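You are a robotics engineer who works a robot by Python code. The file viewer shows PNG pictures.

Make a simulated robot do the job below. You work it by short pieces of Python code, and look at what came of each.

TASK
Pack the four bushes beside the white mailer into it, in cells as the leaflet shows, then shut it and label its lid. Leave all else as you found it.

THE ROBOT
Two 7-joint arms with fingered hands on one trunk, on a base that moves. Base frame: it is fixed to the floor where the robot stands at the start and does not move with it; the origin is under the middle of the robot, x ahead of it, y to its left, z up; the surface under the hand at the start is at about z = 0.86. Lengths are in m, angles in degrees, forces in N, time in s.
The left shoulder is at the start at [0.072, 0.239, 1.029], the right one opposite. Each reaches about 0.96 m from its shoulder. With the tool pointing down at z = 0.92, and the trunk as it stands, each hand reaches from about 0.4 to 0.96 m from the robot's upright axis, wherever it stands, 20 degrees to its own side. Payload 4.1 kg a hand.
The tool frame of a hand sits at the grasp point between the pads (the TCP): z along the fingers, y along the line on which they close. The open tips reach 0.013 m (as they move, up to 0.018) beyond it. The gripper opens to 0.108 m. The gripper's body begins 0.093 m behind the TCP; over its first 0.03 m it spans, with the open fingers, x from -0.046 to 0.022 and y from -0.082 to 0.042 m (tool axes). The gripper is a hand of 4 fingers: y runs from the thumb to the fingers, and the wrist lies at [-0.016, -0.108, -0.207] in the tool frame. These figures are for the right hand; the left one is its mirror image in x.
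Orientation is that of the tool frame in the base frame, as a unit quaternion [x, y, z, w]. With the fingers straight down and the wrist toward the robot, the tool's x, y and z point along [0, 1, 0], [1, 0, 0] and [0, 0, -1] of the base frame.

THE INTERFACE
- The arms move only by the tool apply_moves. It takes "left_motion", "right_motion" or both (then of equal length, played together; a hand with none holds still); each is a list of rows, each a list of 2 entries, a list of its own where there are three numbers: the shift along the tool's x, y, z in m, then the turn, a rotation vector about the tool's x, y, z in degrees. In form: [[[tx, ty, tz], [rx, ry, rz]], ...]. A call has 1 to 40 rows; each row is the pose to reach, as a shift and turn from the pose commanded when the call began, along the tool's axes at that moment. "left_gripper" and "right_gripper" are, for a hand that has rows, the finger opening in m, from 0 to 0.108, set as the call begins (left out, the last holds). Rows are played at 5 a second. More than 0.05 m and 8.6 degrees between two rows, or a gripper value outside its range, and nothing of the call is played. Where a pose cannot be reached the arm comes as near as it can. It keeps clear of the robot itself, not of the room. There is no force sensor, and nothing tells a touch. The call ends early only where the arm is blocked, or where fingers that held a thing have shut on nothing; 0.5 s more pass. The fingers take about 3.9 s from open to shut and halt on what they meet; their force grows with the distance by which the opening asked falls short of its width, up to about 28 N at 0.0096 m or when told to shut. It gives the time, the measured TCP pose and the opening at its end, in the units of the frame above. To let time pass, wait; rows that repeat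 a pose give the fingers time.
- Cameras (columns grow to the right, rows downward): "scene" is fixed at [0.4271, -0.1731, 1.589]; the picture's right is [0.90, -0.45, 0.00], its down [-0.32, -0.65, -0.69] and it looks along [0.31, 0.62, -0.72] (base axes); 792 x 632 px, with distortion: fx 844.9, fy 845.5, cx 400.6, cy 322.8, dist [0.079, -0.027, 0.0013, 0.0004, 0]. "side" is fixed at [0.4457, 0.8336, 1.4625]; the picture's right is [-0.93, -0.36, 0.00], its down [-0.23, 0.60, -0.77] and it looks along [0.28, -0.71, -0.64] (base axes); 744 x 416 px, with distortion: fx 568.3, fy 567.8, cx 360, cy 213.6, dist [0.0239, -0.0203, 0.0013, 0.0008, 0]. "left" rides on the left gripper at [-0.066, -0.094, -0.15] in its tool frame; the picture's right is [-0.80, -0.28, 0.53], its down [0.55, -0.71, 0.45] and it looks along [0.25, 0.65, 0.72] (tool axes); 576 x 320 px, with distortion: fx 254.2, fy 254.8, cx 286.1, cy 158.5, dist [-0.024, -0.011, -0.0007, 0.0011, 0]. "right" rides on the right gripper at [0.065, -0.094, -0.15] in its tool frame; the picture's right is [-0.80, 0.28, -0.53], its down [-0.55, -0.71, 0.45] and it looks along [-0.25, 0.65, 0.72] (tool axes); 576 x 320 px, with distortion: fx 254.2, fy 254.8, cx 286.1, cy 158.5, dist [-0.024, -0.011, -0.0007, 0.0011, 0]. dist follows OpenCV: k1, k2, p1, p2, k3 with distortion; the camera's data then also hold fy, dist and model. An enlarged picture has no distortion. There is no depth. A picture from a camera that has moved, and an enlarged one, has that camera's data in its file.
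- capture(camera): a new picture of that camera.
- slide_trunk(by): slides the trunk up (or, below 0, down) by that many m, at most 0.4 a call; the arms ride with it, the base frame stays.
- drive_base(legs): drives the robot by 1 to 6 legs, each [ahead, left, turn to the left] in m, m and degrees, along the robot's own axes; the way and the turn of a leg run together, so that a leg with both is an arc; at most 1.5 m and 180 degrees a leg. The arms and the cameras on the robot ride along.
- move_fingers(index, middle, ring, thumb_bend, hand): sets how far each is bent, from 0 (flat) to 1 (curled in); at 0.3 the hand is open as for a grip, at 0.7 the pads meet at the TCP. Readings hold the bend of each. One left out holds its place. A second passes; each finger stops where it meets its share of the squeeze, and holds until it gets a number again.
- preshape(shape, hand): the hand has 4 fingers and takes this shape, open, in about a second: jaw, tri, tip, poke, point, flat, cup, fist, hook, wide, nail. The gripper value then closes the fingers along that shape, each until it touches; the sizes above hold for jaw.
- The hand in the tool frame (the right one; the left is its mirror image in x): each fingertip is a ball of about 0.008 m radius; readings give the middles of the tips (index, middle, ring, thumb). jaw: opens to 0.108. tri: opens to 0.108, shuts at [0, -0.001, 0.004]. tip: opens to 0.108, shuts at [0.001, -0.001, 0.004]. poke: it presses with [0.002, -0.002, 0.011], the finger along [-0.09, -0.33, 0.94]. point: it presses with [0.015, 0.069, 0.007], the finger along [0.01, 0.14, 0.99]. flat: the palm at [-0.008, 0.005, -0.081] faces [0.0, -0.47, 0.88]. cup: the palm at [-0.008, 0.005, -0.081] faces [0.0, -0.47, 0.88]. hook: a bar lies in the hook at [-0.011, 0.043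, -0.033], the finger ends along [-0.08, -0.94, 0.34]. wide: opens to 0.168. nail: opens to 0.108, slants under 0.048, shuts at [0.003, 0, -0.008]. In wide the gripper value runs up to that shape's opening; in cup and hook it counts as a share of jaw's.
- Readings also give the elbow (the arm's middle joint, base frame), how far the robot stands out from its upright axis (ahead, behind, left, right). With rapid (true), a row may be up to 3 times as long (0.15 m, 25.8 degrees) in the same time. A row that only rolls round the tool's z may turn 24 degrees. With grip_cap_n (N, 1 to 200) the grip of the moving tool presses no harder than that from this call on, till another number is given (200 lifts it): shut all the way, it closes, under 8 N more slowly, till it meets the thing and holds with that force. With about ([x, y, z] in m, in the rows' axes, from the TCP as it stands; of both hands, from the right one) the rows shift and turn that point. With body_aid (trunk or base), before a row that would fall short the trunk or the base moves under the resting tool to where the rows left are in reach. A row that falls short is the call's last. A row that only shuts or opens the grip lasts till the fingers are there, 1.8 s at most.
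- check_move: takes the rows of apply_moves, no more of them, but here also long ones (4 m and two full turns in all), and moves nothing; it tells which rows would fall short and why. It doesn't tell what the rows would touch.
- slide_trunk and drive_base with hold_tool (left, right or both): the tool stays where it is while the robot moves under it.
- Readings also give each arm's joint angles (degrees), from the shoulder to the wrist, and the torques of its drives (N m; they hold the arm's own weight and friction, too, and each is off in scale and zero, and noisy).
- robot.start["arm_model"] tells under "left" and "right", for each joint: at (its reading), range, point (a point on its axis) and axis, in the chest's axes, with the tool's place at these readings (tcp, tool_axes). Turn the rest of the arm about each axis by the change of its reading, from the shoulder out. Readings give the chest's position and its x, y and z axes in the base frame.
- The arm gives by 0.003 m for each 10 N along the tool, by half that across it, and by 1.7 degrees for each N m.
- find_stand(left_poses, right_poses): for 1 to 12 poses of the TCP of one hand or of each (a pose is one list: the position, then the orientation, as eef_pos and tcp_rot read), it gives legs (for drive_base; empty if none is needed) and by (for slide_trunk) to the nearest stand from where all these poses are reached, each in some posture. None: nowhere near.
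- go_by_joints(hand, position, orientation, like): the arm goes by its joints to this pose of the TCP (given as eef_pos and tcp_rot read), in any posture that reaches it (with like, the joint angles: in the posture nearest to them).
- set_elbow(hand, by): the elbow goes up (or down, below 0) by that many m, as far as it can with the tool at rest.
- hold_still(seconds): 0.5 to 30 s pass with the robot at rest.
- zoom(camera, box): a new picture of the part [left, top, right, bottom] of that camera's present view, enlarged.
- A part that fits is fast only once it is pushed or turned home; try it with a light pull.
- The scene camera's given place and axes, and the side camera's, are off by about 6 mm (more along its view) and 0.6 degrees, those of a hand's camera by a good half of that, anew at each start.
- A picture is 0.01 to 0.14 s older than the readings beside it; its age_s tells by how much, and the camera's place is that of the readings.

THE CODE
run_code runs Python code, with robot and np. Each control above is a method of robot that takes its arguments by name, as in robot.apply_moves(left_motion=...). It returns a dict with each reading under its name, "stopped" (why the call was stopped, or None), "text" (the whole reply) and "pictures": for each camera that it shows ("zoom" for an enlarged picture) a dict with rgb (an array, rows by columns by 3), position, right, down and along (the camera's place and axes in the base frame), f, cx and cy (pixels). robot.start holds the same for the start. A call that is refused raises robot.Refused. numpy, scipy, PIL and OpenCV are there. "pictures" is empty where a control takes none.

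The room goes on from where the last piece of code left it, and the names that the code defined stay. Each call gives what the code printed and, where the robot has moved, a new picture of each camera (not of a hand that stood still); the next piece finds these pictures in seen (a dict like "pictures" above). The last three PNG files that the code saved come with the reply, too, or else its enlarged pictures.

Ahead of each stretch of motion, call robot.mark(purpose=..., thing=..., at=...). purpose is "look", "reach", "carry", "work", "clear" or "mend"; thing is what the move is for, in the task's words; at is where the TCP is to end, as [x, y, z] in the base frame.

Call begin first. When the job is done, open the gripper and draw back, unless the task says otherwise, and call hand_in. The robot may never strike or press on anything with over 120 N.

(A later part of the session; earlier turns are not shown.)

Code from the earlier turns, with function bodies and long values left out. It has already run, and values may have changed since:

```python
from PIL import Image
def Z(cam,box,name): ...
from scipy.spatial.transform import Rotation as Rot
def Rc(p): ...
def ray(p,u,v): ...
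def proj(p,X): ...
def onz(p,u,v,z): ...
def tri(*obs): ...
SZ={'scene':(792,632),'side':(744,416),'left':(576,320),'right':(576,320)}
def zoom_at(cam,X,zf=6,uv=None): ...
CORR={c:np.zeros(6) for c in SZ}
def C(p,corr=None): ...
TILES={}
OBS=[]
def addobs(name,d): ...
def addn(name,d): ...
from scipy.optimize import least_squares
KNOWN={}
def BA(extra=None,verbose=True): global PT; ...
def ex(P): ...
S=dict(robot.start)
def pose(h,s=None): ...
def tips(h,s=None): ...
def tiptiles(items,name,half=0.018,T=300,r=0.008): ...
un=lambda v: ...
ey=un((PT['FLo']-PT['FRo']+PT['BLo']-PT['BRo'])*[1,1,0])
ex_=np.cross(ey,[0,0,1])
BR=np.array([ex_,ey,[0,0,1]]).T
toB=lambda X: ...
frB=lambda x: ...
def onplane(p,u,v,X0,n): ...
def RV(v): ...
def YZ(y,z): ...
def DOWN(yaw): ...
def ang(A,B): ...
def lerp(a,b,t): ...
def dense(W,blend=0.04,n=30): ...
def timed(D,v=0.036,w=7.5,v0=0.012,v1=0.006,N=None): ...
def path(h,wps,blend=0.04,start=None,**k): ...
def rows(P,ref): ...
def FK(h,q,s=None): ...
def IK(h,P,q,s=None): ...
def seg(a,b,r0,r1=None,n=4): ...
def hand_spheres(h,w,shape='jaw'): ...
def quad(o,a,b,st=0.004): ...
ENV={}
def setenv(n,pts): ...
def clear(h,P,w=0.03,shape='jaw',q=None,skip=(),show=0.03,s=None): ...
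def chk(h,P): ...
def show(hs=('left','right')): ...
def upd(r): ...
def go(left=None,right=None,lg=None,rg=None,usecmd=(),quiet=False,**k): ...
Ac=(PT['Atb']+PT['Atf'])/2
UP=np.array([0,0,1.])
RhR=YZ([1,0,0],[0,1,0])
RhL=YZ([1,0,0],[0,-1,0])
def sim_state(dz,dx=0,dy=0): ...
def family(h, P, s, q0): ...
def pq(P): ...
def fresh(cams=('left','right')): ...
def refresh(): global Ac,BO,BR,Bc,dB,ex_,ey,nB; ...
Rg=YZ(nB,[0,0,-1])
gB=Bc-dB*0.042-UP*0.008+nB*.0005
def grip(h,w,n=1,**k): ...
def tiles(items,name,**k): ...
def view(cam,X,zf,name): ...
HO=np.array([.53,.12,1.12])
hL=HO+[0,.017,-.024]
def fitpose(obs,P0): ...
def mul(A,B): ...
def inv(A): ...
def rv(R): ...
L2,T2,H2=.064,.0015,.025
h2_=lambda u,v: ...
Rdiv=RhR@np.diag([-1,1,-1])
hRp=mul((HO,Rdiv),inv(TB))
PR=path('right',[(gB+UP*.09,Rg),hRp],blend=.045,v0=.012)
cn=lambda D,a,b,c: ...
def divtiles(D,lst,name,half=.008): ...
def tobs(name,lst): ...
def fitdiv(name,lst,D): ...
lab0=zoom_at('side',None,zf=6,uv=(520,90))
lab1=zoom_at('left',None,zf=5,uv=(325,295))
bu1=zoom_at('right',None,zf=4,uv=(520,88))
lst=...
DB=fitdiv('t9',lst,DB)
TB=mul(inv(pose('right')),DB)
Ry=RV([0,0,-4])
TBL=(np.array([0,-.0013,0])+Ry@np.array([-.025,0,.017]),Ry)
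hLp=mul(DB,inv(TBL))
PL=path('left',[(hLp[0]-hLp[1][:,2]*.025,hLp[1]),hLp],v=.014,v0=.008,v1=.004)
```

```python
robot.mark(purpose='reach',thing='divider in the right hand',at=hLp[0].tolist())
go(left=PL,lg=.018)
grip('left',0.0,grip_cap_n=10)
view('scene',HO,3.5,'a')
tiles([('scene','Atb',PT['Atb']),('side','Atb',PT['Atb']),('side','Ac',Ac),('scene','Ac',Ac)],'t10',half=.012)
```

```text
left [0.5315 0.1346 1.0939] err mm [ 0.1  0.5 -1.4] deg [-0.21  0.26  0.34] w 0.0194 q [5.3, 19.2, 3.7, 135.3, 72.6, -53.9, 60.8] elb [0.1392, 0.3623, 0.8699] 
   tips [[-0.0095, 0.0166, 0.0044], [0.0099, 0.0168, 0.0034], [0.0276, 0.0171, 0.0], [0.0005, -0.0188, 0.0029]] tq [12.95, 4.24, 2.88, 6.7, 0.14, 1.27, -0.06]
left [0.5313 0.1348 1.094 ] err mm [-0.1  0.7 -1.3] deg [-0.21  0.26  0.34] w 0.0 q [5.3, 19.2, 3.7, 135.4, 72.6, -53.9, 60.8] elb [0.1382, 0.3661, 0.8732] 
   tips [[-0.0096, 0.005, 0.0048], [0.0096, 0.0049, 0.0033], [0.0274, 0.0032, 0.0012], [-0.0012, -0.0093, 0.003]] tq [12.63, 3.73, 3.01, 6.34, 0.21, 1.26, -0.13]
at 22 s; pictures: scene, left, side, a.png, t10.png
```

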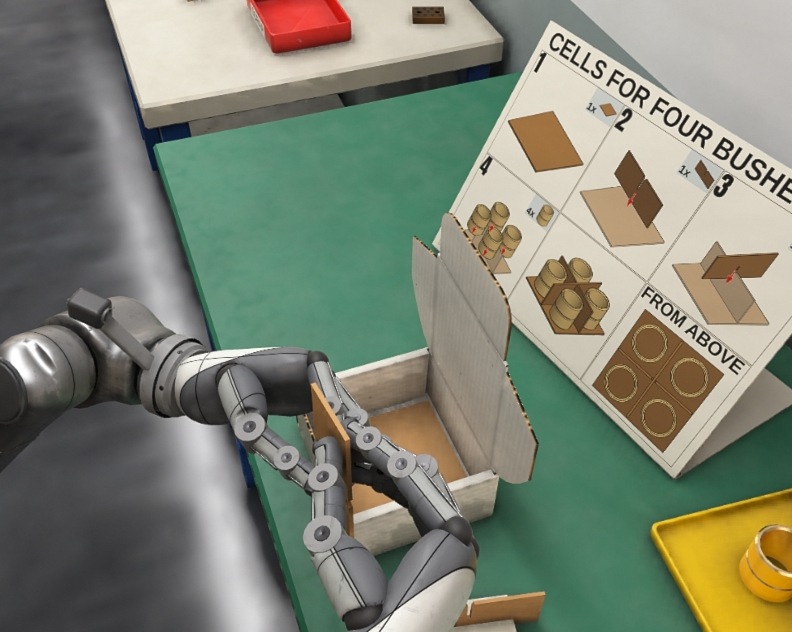

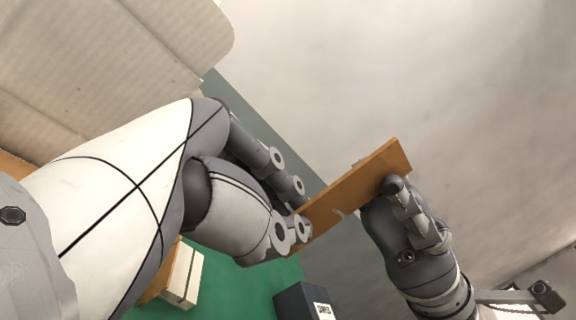

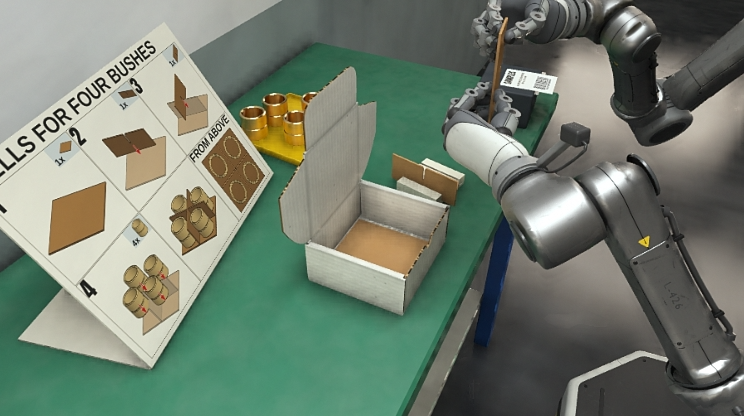

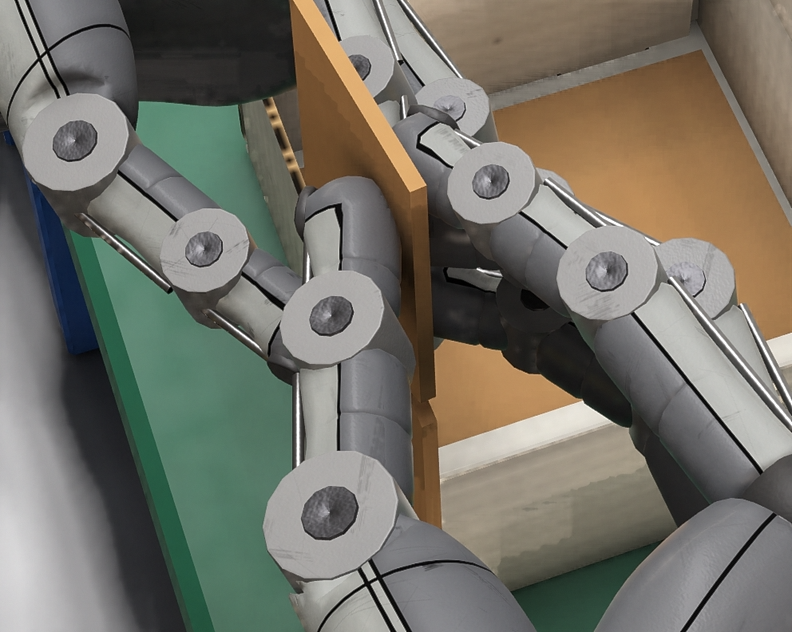

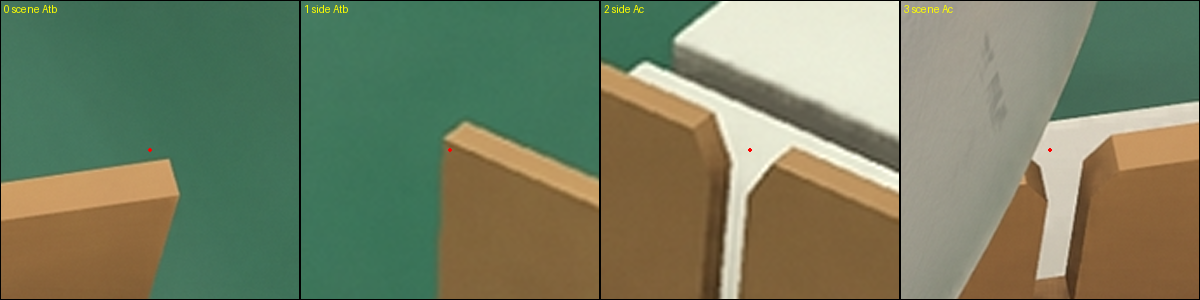

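```python
def ttri(name,pts): return tri(*[(C(p),u,v) for k,p,u,v in tobs(name,[(0,q) for q in pts])])
a1,e1=ttri('t10',[(174,177),(454,131)]);a2,e2=ttri('t10',[(704,119),(1116,152)]);print(a1,e1,a2,e2)
dA=un((a1-a2)*[1,1,0]);nA=np.cross(UP,dA);print(np.degrees(np.arctan2(dA[1],dA[0])))
DA=(a1-dA*L2-UP*H2,np.array([dA,nA,UP]).T)
Ry=RV([0,0,3.5]);TAR=(np.array([0,-.0015,0])+Ry@np.array([-.041,0,.017]),Ry@np.diag([-1,1,-1]))
gA=mul(DA,inv(TAR));print(gA[0])
p,R=pose('right')
PR=path('right',[(p+[0,-.06,0],R),(gA[0]+UP*.06,gA[1]),gA],blend=.035,v1=.005);clear('right',PR,.022)
wait=(np.array([.49,.35,1.04]),DOWN(-1.5))
p,R=pose('left');PL=path('left',[(p+[0,.04,0],R),wait],N=len(PR));clear('left',PL,.003)
robot.mark(purpose='clear',thing='divider handed to the left hand',at=(pose('right')[0]+[0,-.05,0]).tolist())
grip('right',.021)
robot.mark(purpose='reach',thing='slot-up divider in the holder',at=gA[0].tolist())
go(left=PL,right=PR)
view('right',gA[0],2.5,'a');
```

```text
[0.6865 0.0585 0.9154] [0. 0.] [0.629  0.0767 0.9158] [0. 0.]
-17.529872741505297
[0.5868 0.0916 0.9074]
right 21 rows; ik err 0.0000 q [ 78.  33. -87. 103.  70. -39.  16.] elbow [ 0.46 -0.33  1.19] {'A': (9, 20, 't2')}
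left 21 rows; ik err 0.0054 q [ 14.  63.  -4. 144.  52. -96.  51.] elbow [0.17 0.57 1.07] {}
right [0.5332 0.1032 1.1644] err mm [-0.3 -1.5  0.7] deg [0.04 0.06 0.13] w 0.0221 q [25.6, 11.6, -36.4, 131.1, 15.9, -47.2, 100.9] elb [0.2662, -0.2823, 0.8995] 
   tips [[0.0091, 0.0179, 0.0038], [-0.0099, 0.0186, 0.0045], [-0.0263, 0.0198, 0.0006], [-0.0017, -0.0195, 0.0027]] tq [18.96, -1.39, 5.55, 5.04, -1.12, 1.54, -0.06]
left [0.4918 0.3516 1.0399] err mm [ 1.8  1.6 -0.1] deg [-0.16  0.16 -0.44] w 0.0 q [18.6, 41.1, 5.4, 144.4, 44.3, -115.6, 35.9] elb [0.2164, 0.4851, 0.9705] 
   tips [[-0.0088, 0.0055, 0.0053], [0.0096, 0.0049, 0.0033], [0.028, 0.0019, -0.0002], [-0.0011, -0.0091, 0.0023]] tq [14.58, 8.96, 4.57, 2.11, -0.72, 0.86, 0.05]
right [0.5885 0.0923 0.907 ] err mm [ 1.7  0.7 -0.4] deg [0.16 0.33 0.02] w 0.0221 q [76.1, 33.6, -84.4, 103.6, 69.6, -41.0, 14.8] elb [0.4579, -0.3346, 1.1825] 
   tips [[0.0091, 0.0179, 0.0038], [-0.0099, 0.0186, 0.0045], [-0.0263, 0.0198, 0.0006], [-0.0017, -0.0195, 0.0027]] tq [30.58, 3.92, 15.09, 1.37, -1.34, 1.02, 0.02]
at 29 s; pictures: scene, right, left, side, a.png
```

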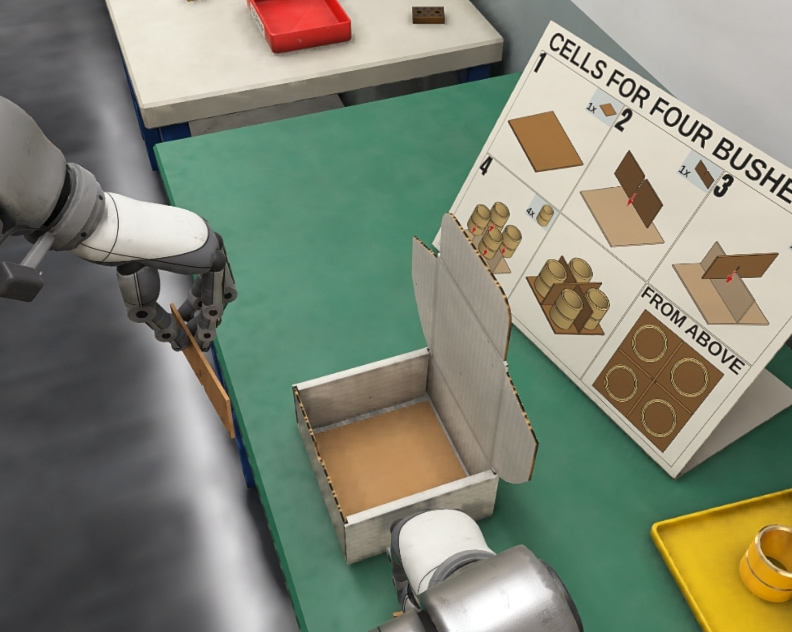

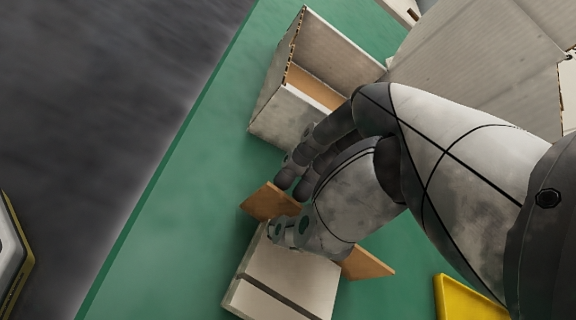

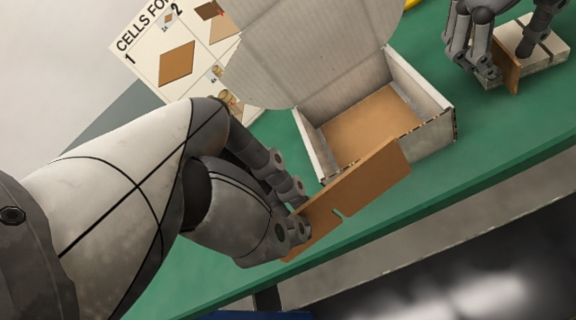

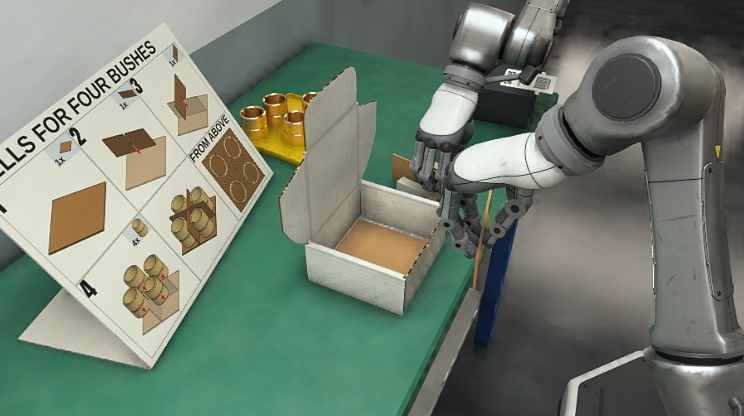

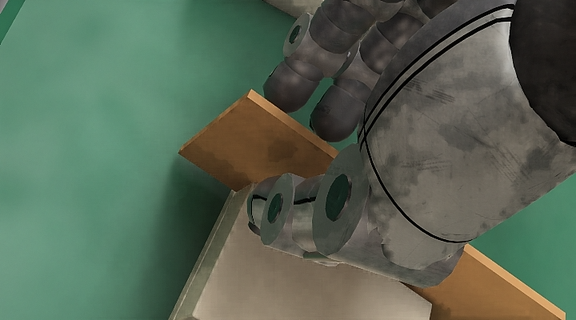

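```python
grip('right',0.0,grip_cap_n=5)
del ENV['A']
def divclear(P,T,names=('walls','lid')):
    g=quad([-L2,0,-H2],[2*L2,0,0],[0,0,2*H2],.004)
    return {n:round(1000*min(ENV[n].query(mul(q,T)[0]+g@mul(q,T)[1].T)[0].min() for q in P),1) for n in names}
TA=mul(inv(pose('right')),DA)
overA=mul((frB([-.004,0,.083+H2]),BR),inv(TA))
p,R=pose('right')
PR=path('right',[(p+UP*.04,R,.015),(p+UP*.1+[-.018,0.01,0],R),(overA[0]+UP*.02+[-.014,-.03,0],overA[1]),overA],blend=.035,v=.028,v0=.004)
clear('right',PR,.003);print(divclear(PR,TA))
```

```text
right [0.5887 0.0923 0.9074] err mm [ 1.9  0.7 -0. ] deg [0.16 0.33 0.02] w 0.0 q [76.1, 33.7, -84.4, 103.6, 69.6, -41.0, 14.8] elb [0.4579, -0.3346, 1.1825] 
   tips [[0.0092, 0.0051, 0.0047], [-0.0099, 0.0051, 0.0033], [-0.0266, 0.0016, 0.0008], [0.0011, -0.0103, 0.0035]] tq [30.04, 4.13, 14.15, 1.34, -1.14, 0.59, 0.05]
right 14 rows; ik err 0.0000 q [ 89.  10. -77.  76.  93. -49.  -7.] elbow [ 0.47 -0.16  1.23] {}
{'walls': np.float64(13.2), 'lid': np.float64(10.9)}
at 30 s; pictures: scene, right, side
```

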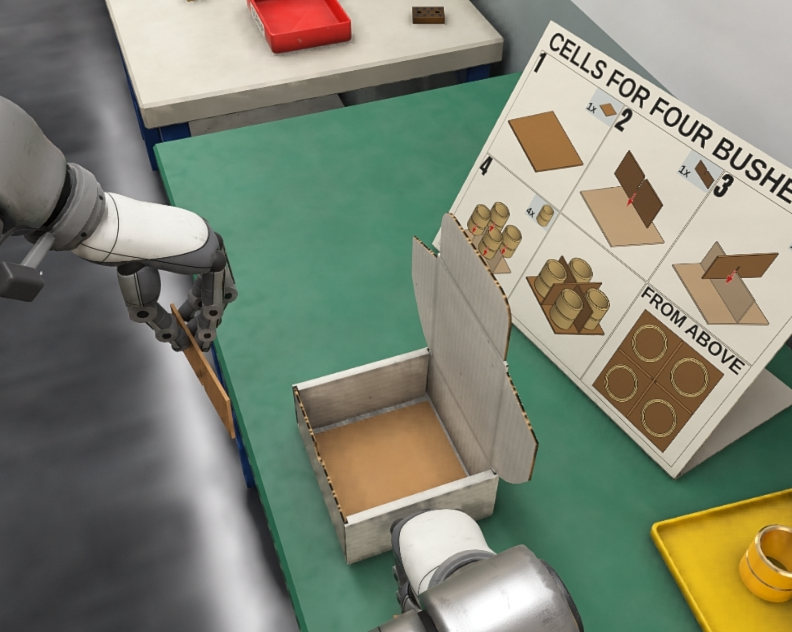

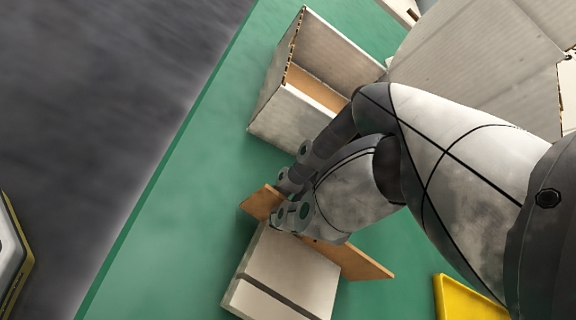

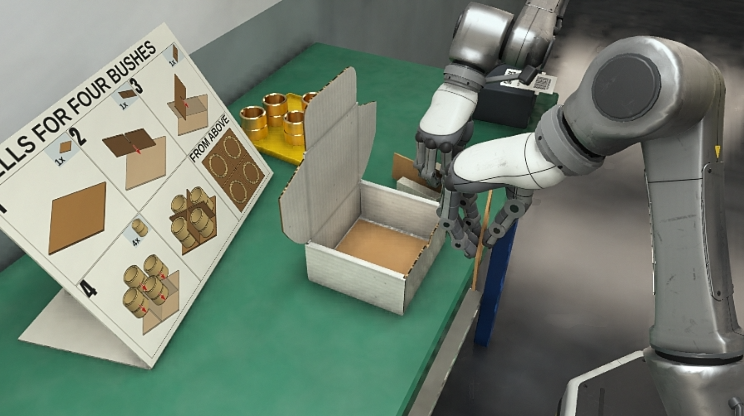

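```python
robot.mark(purpose='carry',thing='slot-up divider',at=(overA[0]-UP*.077).tolist())
go(right=PR)
DA=mul(pose('right'),TA)
divtiles(DA,[('right',(-1,-1,-1)),('right',(-1,-1,1)),('right',(1,-1,-1)),('right',(1,-1,1))]+[(c,(a,1,b)) for c in('side','left') for a in(-1,1) for b in(-1,1)],'t11')
```

```text
right [0.596  0.2631 0.9843] err mm [-0.   0.4 -0.7] deg [-0.2  -0.35 -0.12] w 0.0 q [89.0, 10.8, -77.2, 77.1, 91.7, -48.4, -6.2] elb [0.4706, -0.163, 1.2272] 
   tips [[0.0092, 0.0051, 0.0047], [-0.0101, 0.004, 0.0037], [-0.0266, 0.0016, 0.0008], [0.0004, -0.0106, 0.0028]] tq [32.67, 4.64, 14.0, 0.06, -0.79, 0.89, -0.05]
at 34 s; pictures: scene, right, side, t11.png
```

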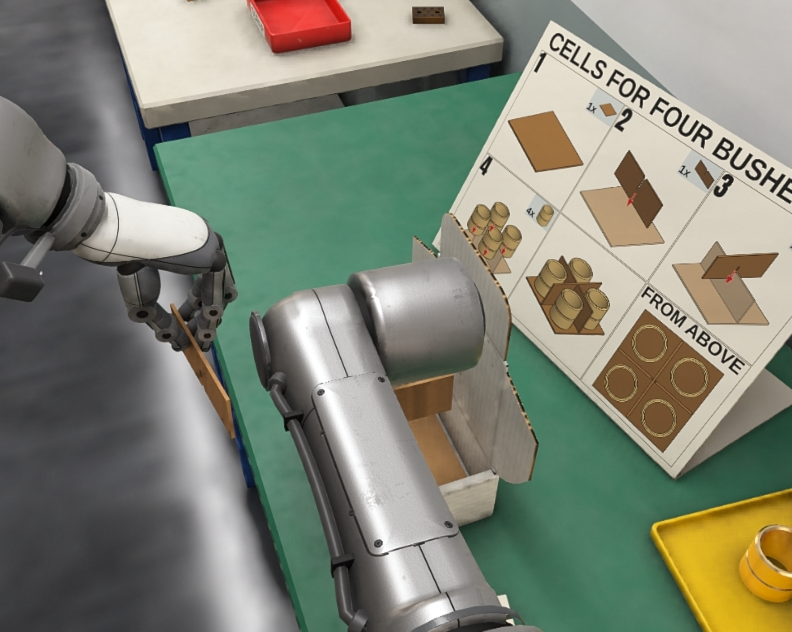

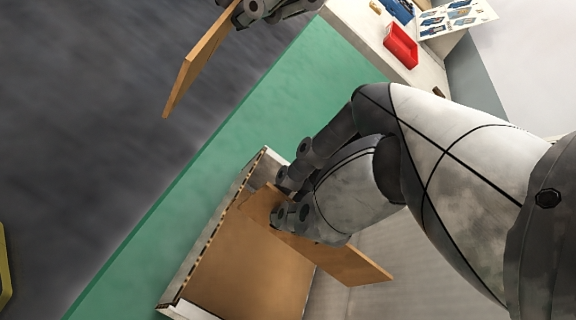

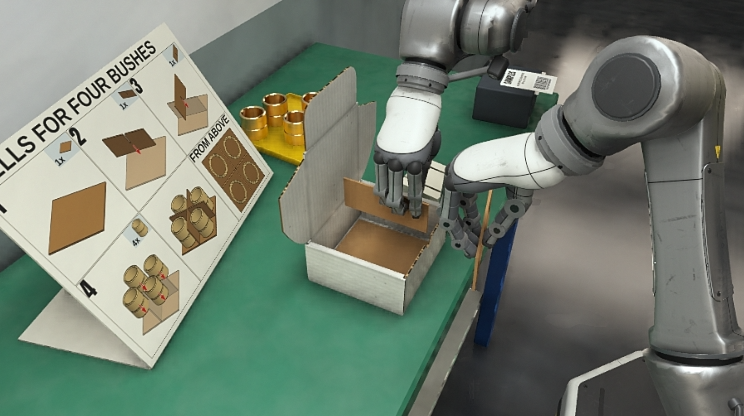

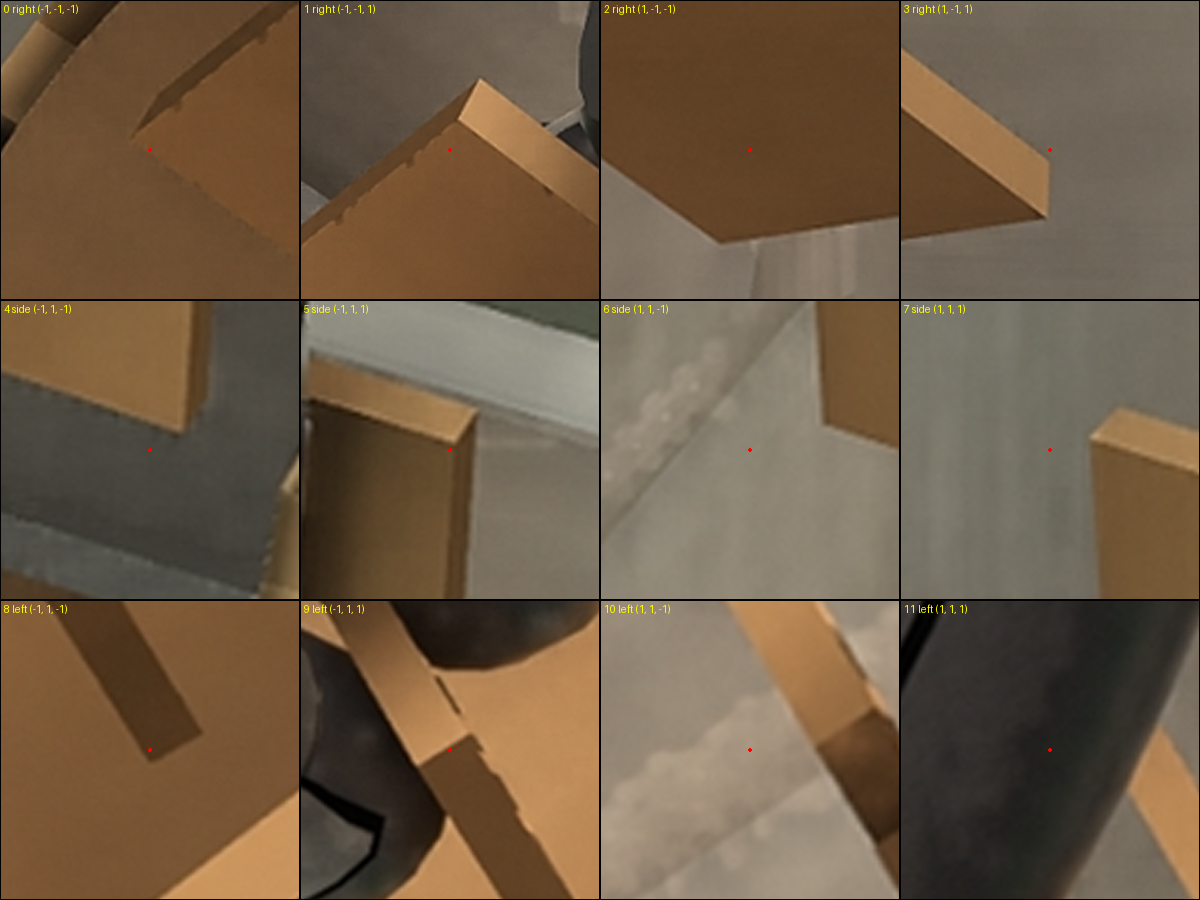

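```python
lst=[((-1,-1,-1),(131,138)),((-1,-1,1),(458,119)),((-1,1,1),(480,79)),((1,-1,-1),(721,244)),((1,-1,1),(1047,218)),((-1,1,-1),(183,433)),((-1,1,1),(455,444)),((1,1,-1),(824,423)),((1,1,1),(1091,439)),((-1,1,-1),(152,762)),((-1,1,1),(421,765))]
DA=fitdiv('t11',lst,DA);print(toB(DA[0])*1000,rv(BR.T@DA[1]))
D2=fitdiv('t11',lst[:5],DA);print('right only',toB(D2[0])*1000,rv(BR.T@D2[1]))
TA=mul(inv(pose('right')),DA);print(TA[0]*1000,rv(TA[1]@np.diag([-1,1,-1])))
tiles([(c,n,frB(x)) for n,x,cs in[('padBR',[.067,-.065,.0055],['side','left']),('padFR',[-.063,-.065,.0055],['side','right']),('padFL',[-.063,.065,.0055],['right']),('padBL',[.067,.065,.0055],['left','right'])] for c in cs],'t12',half=.012)
```

```text
res mm [0.27 0.17 0.14 0.82 0.94 0.42 0.38 0.68 0.58 0.68 0.44]
[ -4.9703  -1.6725 107.9204] [-2.06  0.44 -2.23]
res mm [0.02 0.02 0.01 0.02 0.02]
right only [ -5.3059  -2.5938 109.3064] [-1.93  0.33 -2.14]
[-38.2104  -7.027   16.3951] [1.94 0.51 5.62]
at 34 s; pictures: t12.png
```

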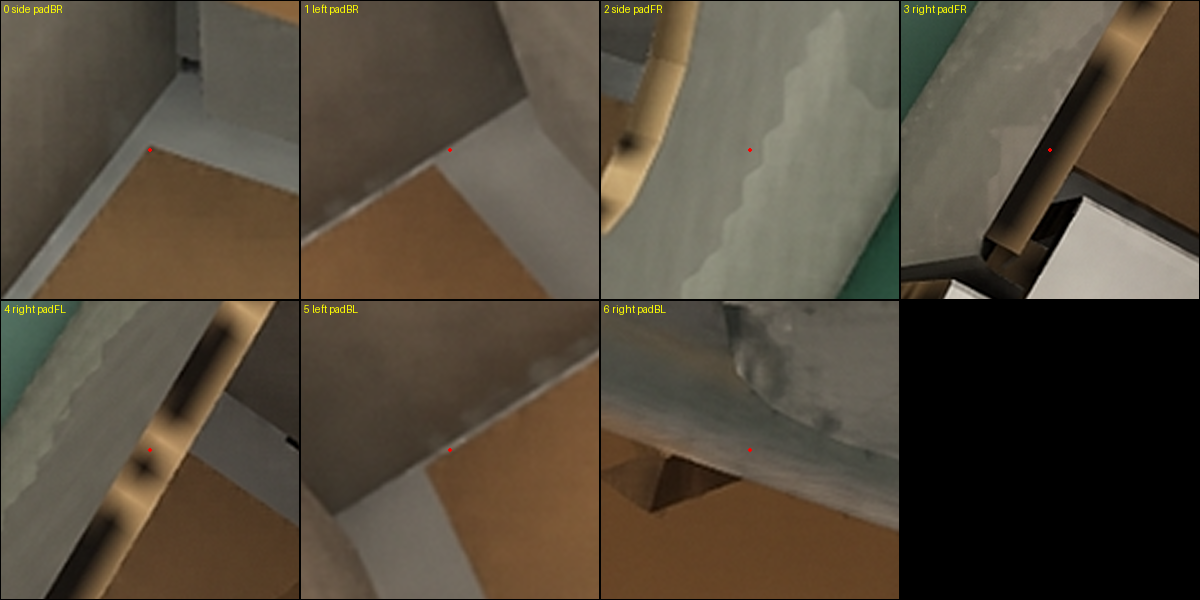

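```python
RIG=[]
def addrig(name,lst,D): RIG.append([[(np.array(k)*[L2,T2,H2],{a:b for a,b in p.items() if a!='rgb'},u,v) for k,p,u,v in tobs(name,lst)],D])
addrig('t11',lst,DA)
addrig('t9',[((-1,-1,-1),(153,124)),((-1,-1,1),(442,113)),((1,-1,-1),(783,155)),((1,-1,1),(1078,139)),((-1,-1,-1),(128,423)),((-1,-1,1),(439,413)),((-1,-1,-1),(776,466)),((-1,-1,1),(1072,452)),((-1,-1,-1),(121,779)),((1,-1,-1),(463,761))],DB)
OBS[:]=[o for o in OBS if not o[0].startswith('ho')]
addn('t12',dict(padBR=[(150,146),(436,165)]))
def BA2():
    global PT
    names=sorted({o[0] for o in OBS if o[0] in KNOWN or sum(1 for q in OBS if q[0]==o[0])>1});obs=[o for o in OBS if o[0] in names];cams=list(SZ)
    X0=[PT[n] if n in PT else tri(*[(C(p),u,v) for m,p,u,v in obs if m==n])[0] for n in names]
    al=[(names.index(n),p,u,v) for n,p,u,v in obs];loc=[];ri=[]
    for j,(ob,D) in enumerate(RIG):
        for x,p,u,v in ob: al.append((len(names)+len(loc),p,u,v));loc.append(x);ri.append(j)
    loc=np.array(loc);pre=[]
    for i,p,u,v in al:
        U,_,Vt=np.linalg.svd(Rc(p));o,d=ray(p,u,v);pre.append((i,cams.index(p['cam']),o,U@Vt,un(np.linalg.solve(Rc(p),d))))
    I,J,O,RR,D=[np.array([q[i] for q in pre]) for i in range(5)];n3=24+3*len(names);R0=np.array([r[1][1] for r in RIG])
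    def err(x):
        k=x[:24].reshape(4,6);X=x[24:n3].reshape(-1,3);G=x[n3:].reshape(-1,6);Rr=Rot.from_rotvec(G[:,3:]).as_matrix()@R0
        X=np.vstack([X,G[ri,:3]+np.einsum('nij,nj->ni',Rr[ri],loc)]);dR=Rot.from_rotvec(k[:,3:]).as_matrix()
        return np.cross(X[I]-O-np.einsum('nij,nj->ni',RR,k[J,:3]),np.einsum('nij,njk,nk->ni',RR,dR[J],D))
    def f(x):
        k=x[:24].reshape(4,6);X=x[24:n3].reshape(-1,3);r=[err(x).ravel()/0.0005]
        for i,c in enumerate(cams):
            s=1 if c in('scene','side') else .6;r+=[k[i,:3]/(np.array([.004,.004,.007])*s),k[i,3:]/(np.radians(.45)*s)]
        for n,(Xk,sg) in KNOWN.items():r.append((X[names.index(n)]-Xk)/sg)
        r.append(np.array(ex(dict(zip(names,X)))));return np.concatenate(r)
    s=least_squares(f,np.concatenate([np.concatenate([CORR[c] for c in cams]),np.ravel(X0)]+[np.r_[r[1][0],0,0,0] for r in RIG]),loss='soft_l1',f_scale=2,x_scale=.001)
    for i,c in enumerate(cams):CORR[c]=s.x[6*i:6*i+6].copy();print(c,CORR[c][:3]*1000,np.degrees(CORR[c][3:]))
    PT=dict(zip(names,s.x[24:n3].reshape(-1,3)));print(np.round(np.linalg.norm(err(s.x),axis=1)[len(obs):]*1000,1));refresh()
BA2();print(toB(PT['padBR'])*1000)
DA=fitdiv('t11',lst,DA);TA=mul(inv(pose('right')),DA);print(toB(DA[0])*1000,rv(BR.T@DA[1]),TA[0]*1000)
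at=lambda z,T=None:mul((frB([0.0005,0,z+H2]),BR),inv(T or TA))
PR=path('right',[at(.074),at(.0085)],v=.014,v0=.006,v1=.003,blend=.01);clear('right',PR,.003);print(divclear(PR,TA))
```

```text
scene [ 2.4126 -1.8365 -1.4378] [-0.6126  0.3291 -0.4288]
side [ 1.338  -1.7327  1.6261] [-0.1361 -0.2243 -0.1524]
left [-2.7045 -4.7432  3.324 ] [-0.1609 -0.1664  0.2101]
right [-2.101   3.0271 -3.1679] [-0.1378 -0.1972  0.2425]
[0.2 0.2 0.2 0.4 0.4 0.3 0.3 0.4 0.3 0.5 0.4 0.4 0.2 0.1 0.1 0.5 0.3 0.4 0.4 0.3 0.5]
box [0.6392 0.2556 0.931 ]
[0.6244 0.0792 0.9157] [0.6104 0.0312 0.9157] -5.494392929067308
[ 66.0471 -63.4872   6.8519]
res mm [0.19 0.21 0.21 0.44 0.41 0.3  0.3  0.36 0.33 0.51 0.37]
[ -5.1606  -1.5399 108.0071] [-1.95  0.57 -2.15] [-38.1612  -7.1646  16.3087]
right 8 rows; ik err 0.0000 q [ 82.   7. -79.  71.  91. -44. -15.] elbow [ 0.46 -0.15  1.17] {'walls': (12, 7, 'i1'), 'lid': (25, 6, 'wrist')}
{'walls': np.float64(5.4), 'lid': np.float64(6.3)}
at 34 s; pictures: none, as the robot has not moved
```

```python
PR=path('right',[at(.076),at(.009)],v=.011,v0=.004,v1=.003,blend=.006)
go(right=PR);print(S['right_bend'])
DA=mul(pose('right'),TA);print(toB(DA[0])*1000,rv(BR.T@DA[1]))
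divtiles(DA,[('right',(-1,-1,1)),('right',(1,-1,-1)),('right',(1,-1,1)),('right',(-1,-1,-1)),('side',(1,1,-1)),('side',(1,1,1)),('left',(-1,1,1)),('left',(1,1,1))],'t13')
```

```text
right [0.6007 0.2626 0.9105] err mm [-0.6  0.5  0.5] deg [-0.07  0.15 -0.09] w 0.0 q [82.1, 8.0, -79.5, 72.8, 89.8, -43.5, -13.9] elb [0.4645, -0.1589, 1.1741] 
   tips [[0.0092, 0.0051, 0.0047], [-0.0101, 0.004, 0.0037], [-0.0265, 0.001, 0.0012], [0.001, -0.0105, 0.0037]] tq [32.33, 3.09, 13.92, 1.07, -0.94, 0.98, 0.0]
[0.69, 0.71, 0.71, 0.69]
[-0.1717  0.3344 34.3661] [-0.08  0.15 -0.09]
at 36 s; pictures: scene, right, side, t13.png
```

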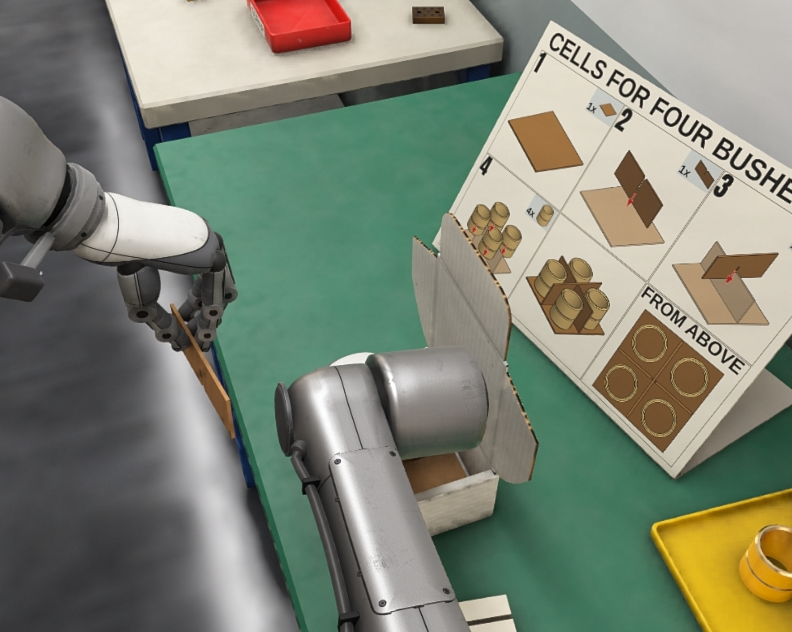

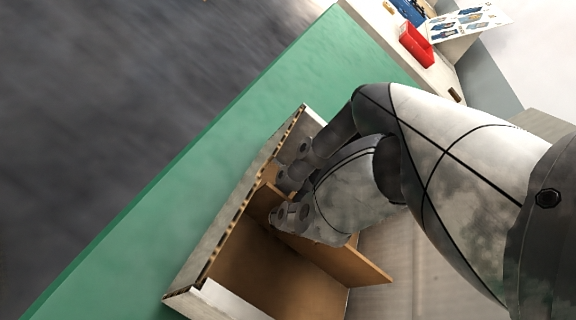

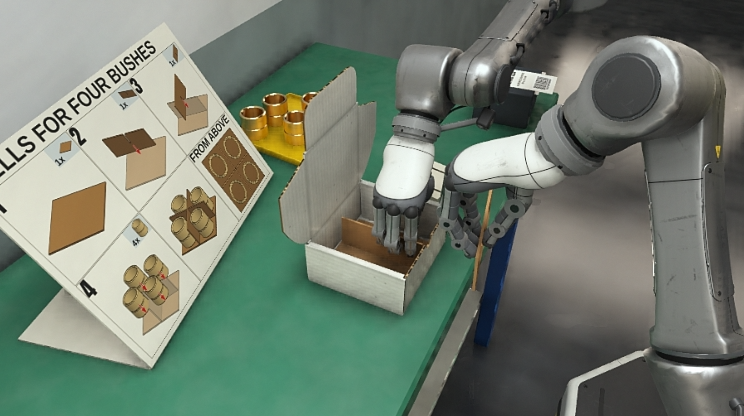

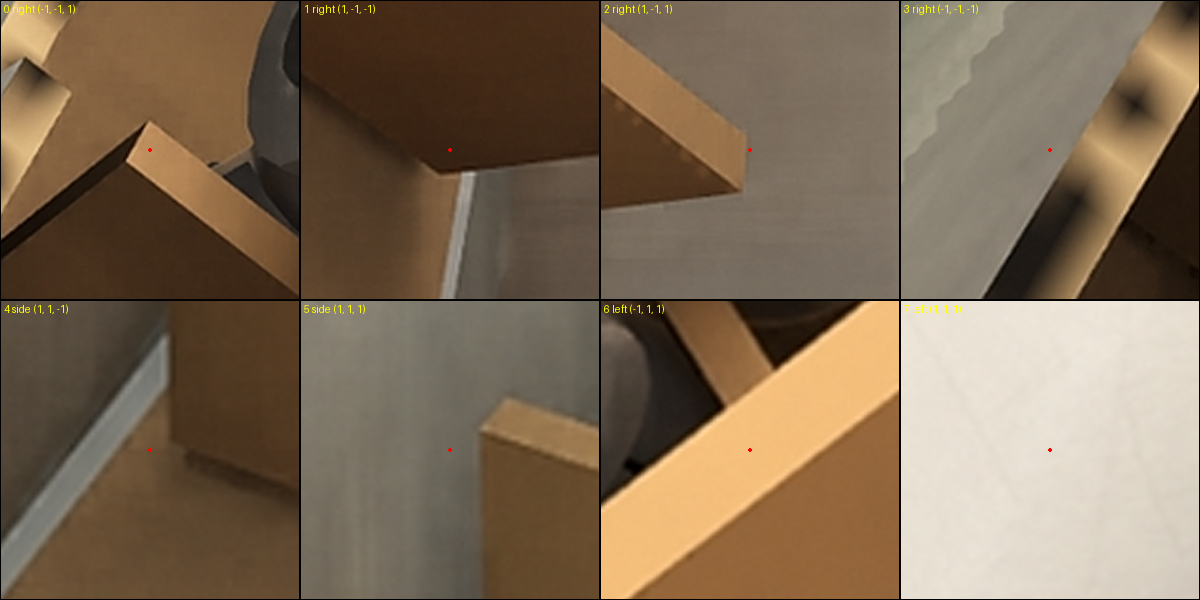

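```python
lst=[((-1,-1,1),(125,162)),((-1,1,1),(148,122)),((1,-1,-1),(441,174)),((1,-1,1),(742,191)),((1,1,1),(746,135)),((1,1,-1),(172,439)),((1,1,1),(481,431))]
DA=fitdiv('t13',lst,DA);print(toB(DA[0])*1000,rv(BR.T@DA[1]))
D2=fitdiv('t13',lst[:5],DA);print('right only',toB(D2[0])*1000,rv(BR.T@D2[1]))
TA=mul(inv(pose('right')),DA);print(TA[0]*1000,rv(TA[1]@np.diag([-1,1,-1])))
print(np.round((tips('right')-DA[0])@DA[1]*1000,1))
```

```text
res mm [0.08 0.1  0.12 0.22 0.19 0.23 0.19]
[-0.6843 -0.9513 34.0423] [ 1.02 -0.11 -0.65]
res mm [0.01 0.01 0.   0.03 0.03]
right only [-0.8805 -1.2254 34.461 ] [ 1.12 -0.11 -0.63]
[-37.5248  -8.4043  16.5891] [0.73 0.32 6.15]
[[-48.    8.3  11.8]
 [-28.7   9.2  12.9]
 [-12.    8.   15.4]
 [-38.1  -6.4  12.6]]
at 36 s; pictures: none, as the robot has not moved
```

```python
p,R=pose('right')
go(right=[(p+BR@[.0004,.0003,-.002],R),(p+BR@[.0006,.0004,-.0036],R)])
robot.mark(purpose='clear',thing='slot-up divider',at=[.56,.10,1.02])
upd(robot.move_fingers(index=.65,middle=.665,ring=.665,thumb_bend=.63,hand='right'));show(['right']);print(S['right_bend'])
DA=(frB([0,0,.0062+H2]),BR)
divtiles(DA,[('right',(-1,-1,1)),('right',(1,-1,-1)),('right',(1,-1,1)),('right',(-1,-1,-1)),('side',(1,1,-1)),('side',(1,1,1)),('left',(-1,1,1)),('side',(-1,1,1))],'t14')
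```

```text
right [0.6024 0.2636 0.9067] err mm [ 1.1  0.7 -0.2] deg [ 0.23 -0.    0.12] w 0.0 q [81.9, 7.6, -79.5, 71.9, 89.9, -43.5, -14.6] elb [0.4591, -0.1568, 1.1741] 
   tips [[0.0092, 0.0051, 0.0047], [-0.0101, 0.004, 0.0037], [-0.0265, 0.001, 0.0012], [0.0014, -0.0109, 0.0027]] tq [30.16, 2.93, 11.77, 1.04, -0.99, 0.66, 0.0]
right [0.6016 0.2626 0.9059] err mm [ 0.3 -0.3 -1. ] deg [ 0.11 -0.    0.12] w 0.0162 q [81.8, 7.6, -79.5, 72.0, 89.8, -43.4, -14.5] elb [0.4624, -0.1585, 1.1732] 
   tips [[0.0087, 0.0108, 0.005], [-0.0104, 0.0118, 0.0037], [-0.0274, 0.0081, 0.0003], [-0.0008, -0.019, 0.0027]] tq [32.01, 3.25, 13.56, 1.39, -1.0, 1.01, 0.05]
[0.67, 0.68, 0.69, 0.63]
at 39 s; pictures: scene, right, side, t14.png
```

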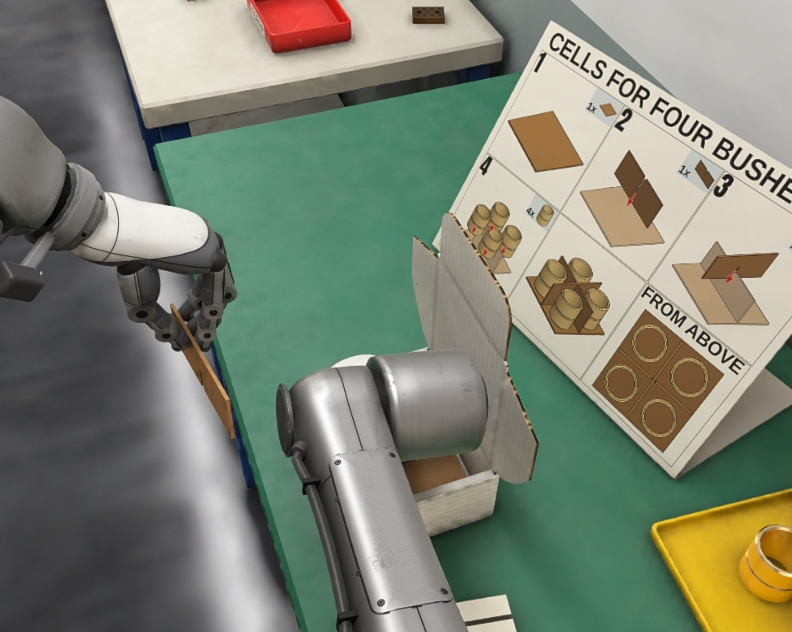

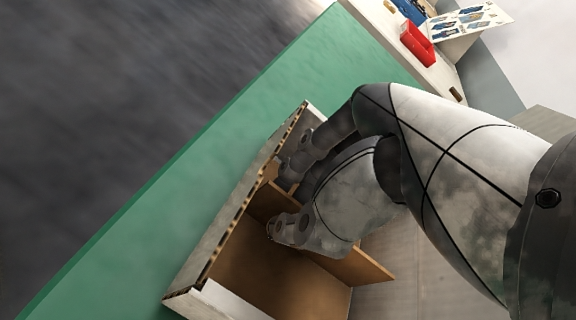

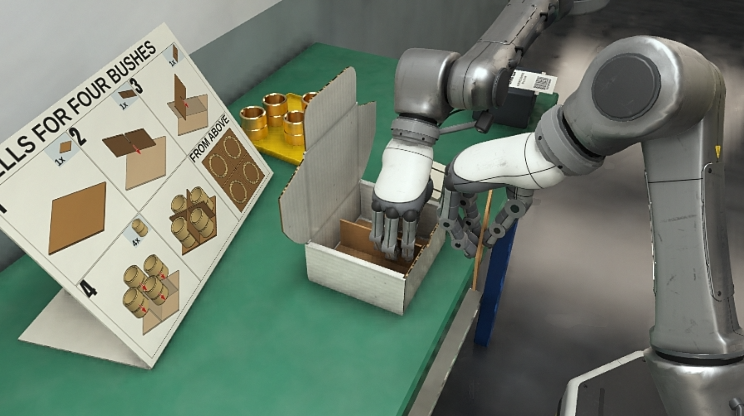

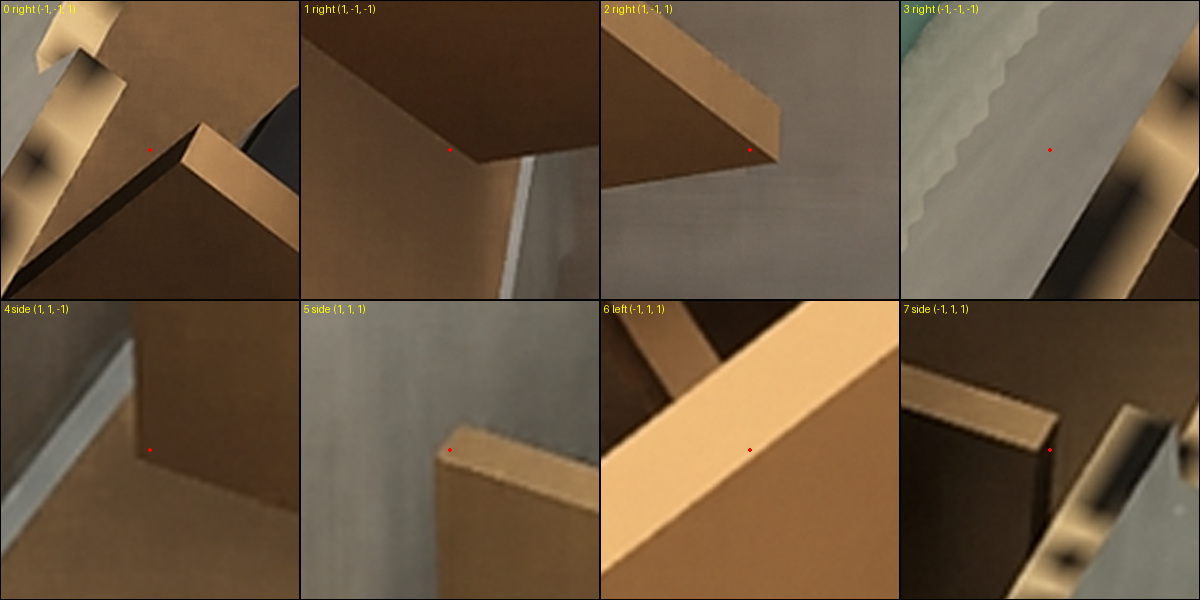

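```python
lst=[((-1,-1,1),(180,162)),((-1,1,1),(202,123)),((1,-1,-1),(478,164)),((1,-1,1),(778,162)),((1,1,1),(780,108)),((1,1,-1),(138,457)),((1,1,1),(437,456)),((-1,1,1),(1037,449))]
DA=fitdiv('t14',lst,DA);print(toB(DA[0])*1000,rv(BR.T@DA[1]))
D2=fitdiv('t14',lst[:5],DA);print('right only',toB(D2[0])*1000,rv(BR.T@D2[1]))
print(np.round((tips('right')-DA[0])@DA[1]*1000,1))
DB=mul(pose('left'),TBL)
divtiles(DB,[('left',(-1,-1,1)),('left',(-1,-1,-1)),('left',(1,-1,1)),('left',(0,-1,0)),('scene',(-1,-1,1)),('scene',(-1,-1,-1)),('scene',(1,-1,-1)),('side',(1,-1,1))],'t15',half=.01)
```

```text
res mm [0.39 0.41 0.59 0.51 0.5  0.83 0.82 0.7 ]
[ 1.2272  0.2338 31.3989] [-0.06  0.11 -0.01]
res mm [0.01 0.01 0.   0.01 0.01]
right only [ 1.6654  0.1752 31.5999] [-0.13  0.   -0.04]
[[-49.   13.2   9.7]
 [-30.1  16.   11.2]
 [-12.8  13.9  14.7]
 [-36.6 -15.6  11.1]]
at 39 s; pictures: t15.png
```

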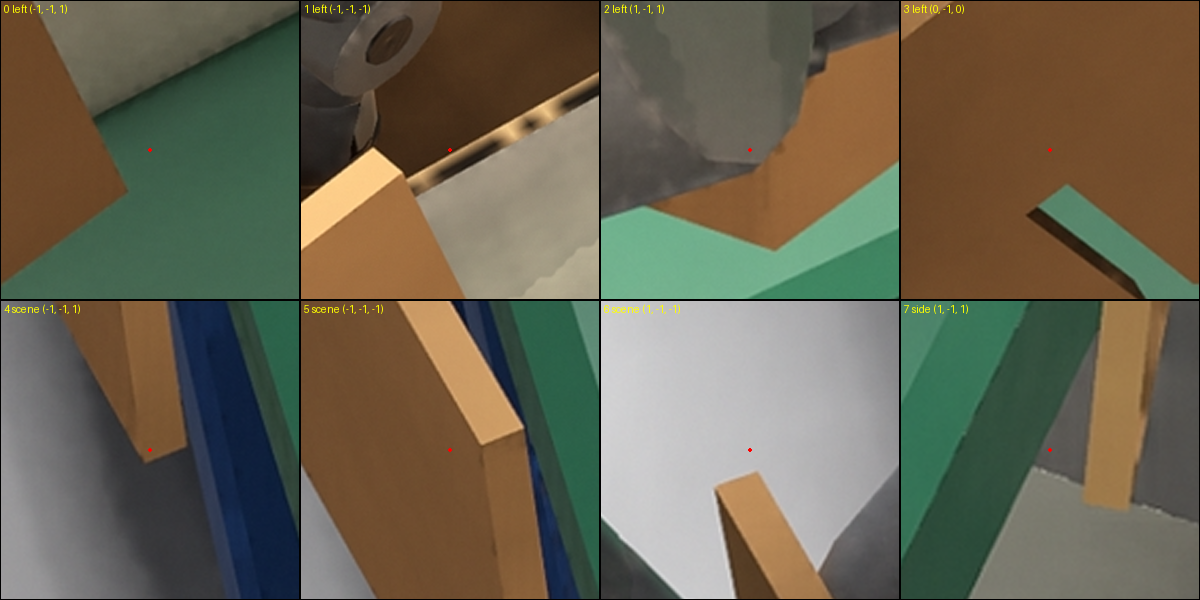

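```python
lstB=[((-1,-1,1),(128,191)),((-1,-1,-1),(403,173)),((-1,1,-1),(373,148)),((1,-1,1),(775,251)),((-1,-1,1),(145,462)),((-1,-1,-1),(482,445)),((1,-1,-1),(715,487)),((1,-1,1),(1130,510))]
DB=fitdiv('t15',lstB,DB);TBL=mul(inv(pose('left')),DB);print(TBL[0]*1000,rv(TBL[1]))
p,R=pose('right')
wR=(np.array([.62,.03,1.02]),DOWN(35))
PR=path('right',[(p+UP*.035+ey*.001,R,.008),(p+UP*.085-ey*.01,R),wR],blend=.03,v0=.004);clear('right',PR,.016)
robot.mark(purpose='clear',thing='slot-up divider',at=wR[0].tolist())
go(right=PR)
RBd=np.array([ey,ex_,-UP]).T
atB=lambda z,T=None:mul((np.r_[DA[0][:2],.86+z+H2],RBd),inv(T or TBL))
oB=atB(.078)
PL=path('left',[(oB[0]+UP*.03+[-.01,.003,0],oB[1]),oB],v=.028,v1=.004);clear('left',PL,.003);print(divclear(PL,TBL))
clear('left',[atB(.05),atB(.006)],.003)
```

```text
res mm [0.25 0.42 0.49 0.29 0.31 0.33 0.76 0.85]
[-22.9354  -1.1298  20.2671] [ 3.42  0.04 -6.51]
right 15 rows; ik err 0.0000 q [ 83.  43. -82. 115.  52. -61.  66.] elbow [ 0.45 -0.38  1.25] {'walls': (12, 0, 'i1'), 'lid': (24, 2, 'wrist')}
right [0.618  0.0298 1.0178] err mm [-2.  -0.2 -2.2] deg [ 0.05 -0.15 -0.18] w 0.0185 q [82.1, 42.7, -80.4, 116.4, 52.1, -62.7, 66.0] elb [0.4471, -0.3769, 1.2421] 
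   tips [[0.0096, 0.0141, 0.0048], [-0.0104, 0.0118, 0.0037], [-0.0269, 0.0133, -0.0005], [0.0001, -0.0179, 0.0033]] tq [30.38, 3.99, 14.96, 0.36, -1.7, 0.4, -0.03]
left 11 rows; ik err 0.0001 q [ 30.  41. -17. 119.  37. -90.  29.] elbow [0.29 0.46 0.99] {'lid': (19, 10, 'm0')}
{'walls': np.float64(13.0), 'lid': np.float64(69.4)}
left 2 rows; ik err 0.0001 q [ 24.  35. -17. 115.  29. -83.  24.] elbow [0.26 0.44 0.95] {'walls': (18, 1, 'r2'), 'lid': (19, 1, 'm0')}
at 42 s; pictures: scene, right, side
```

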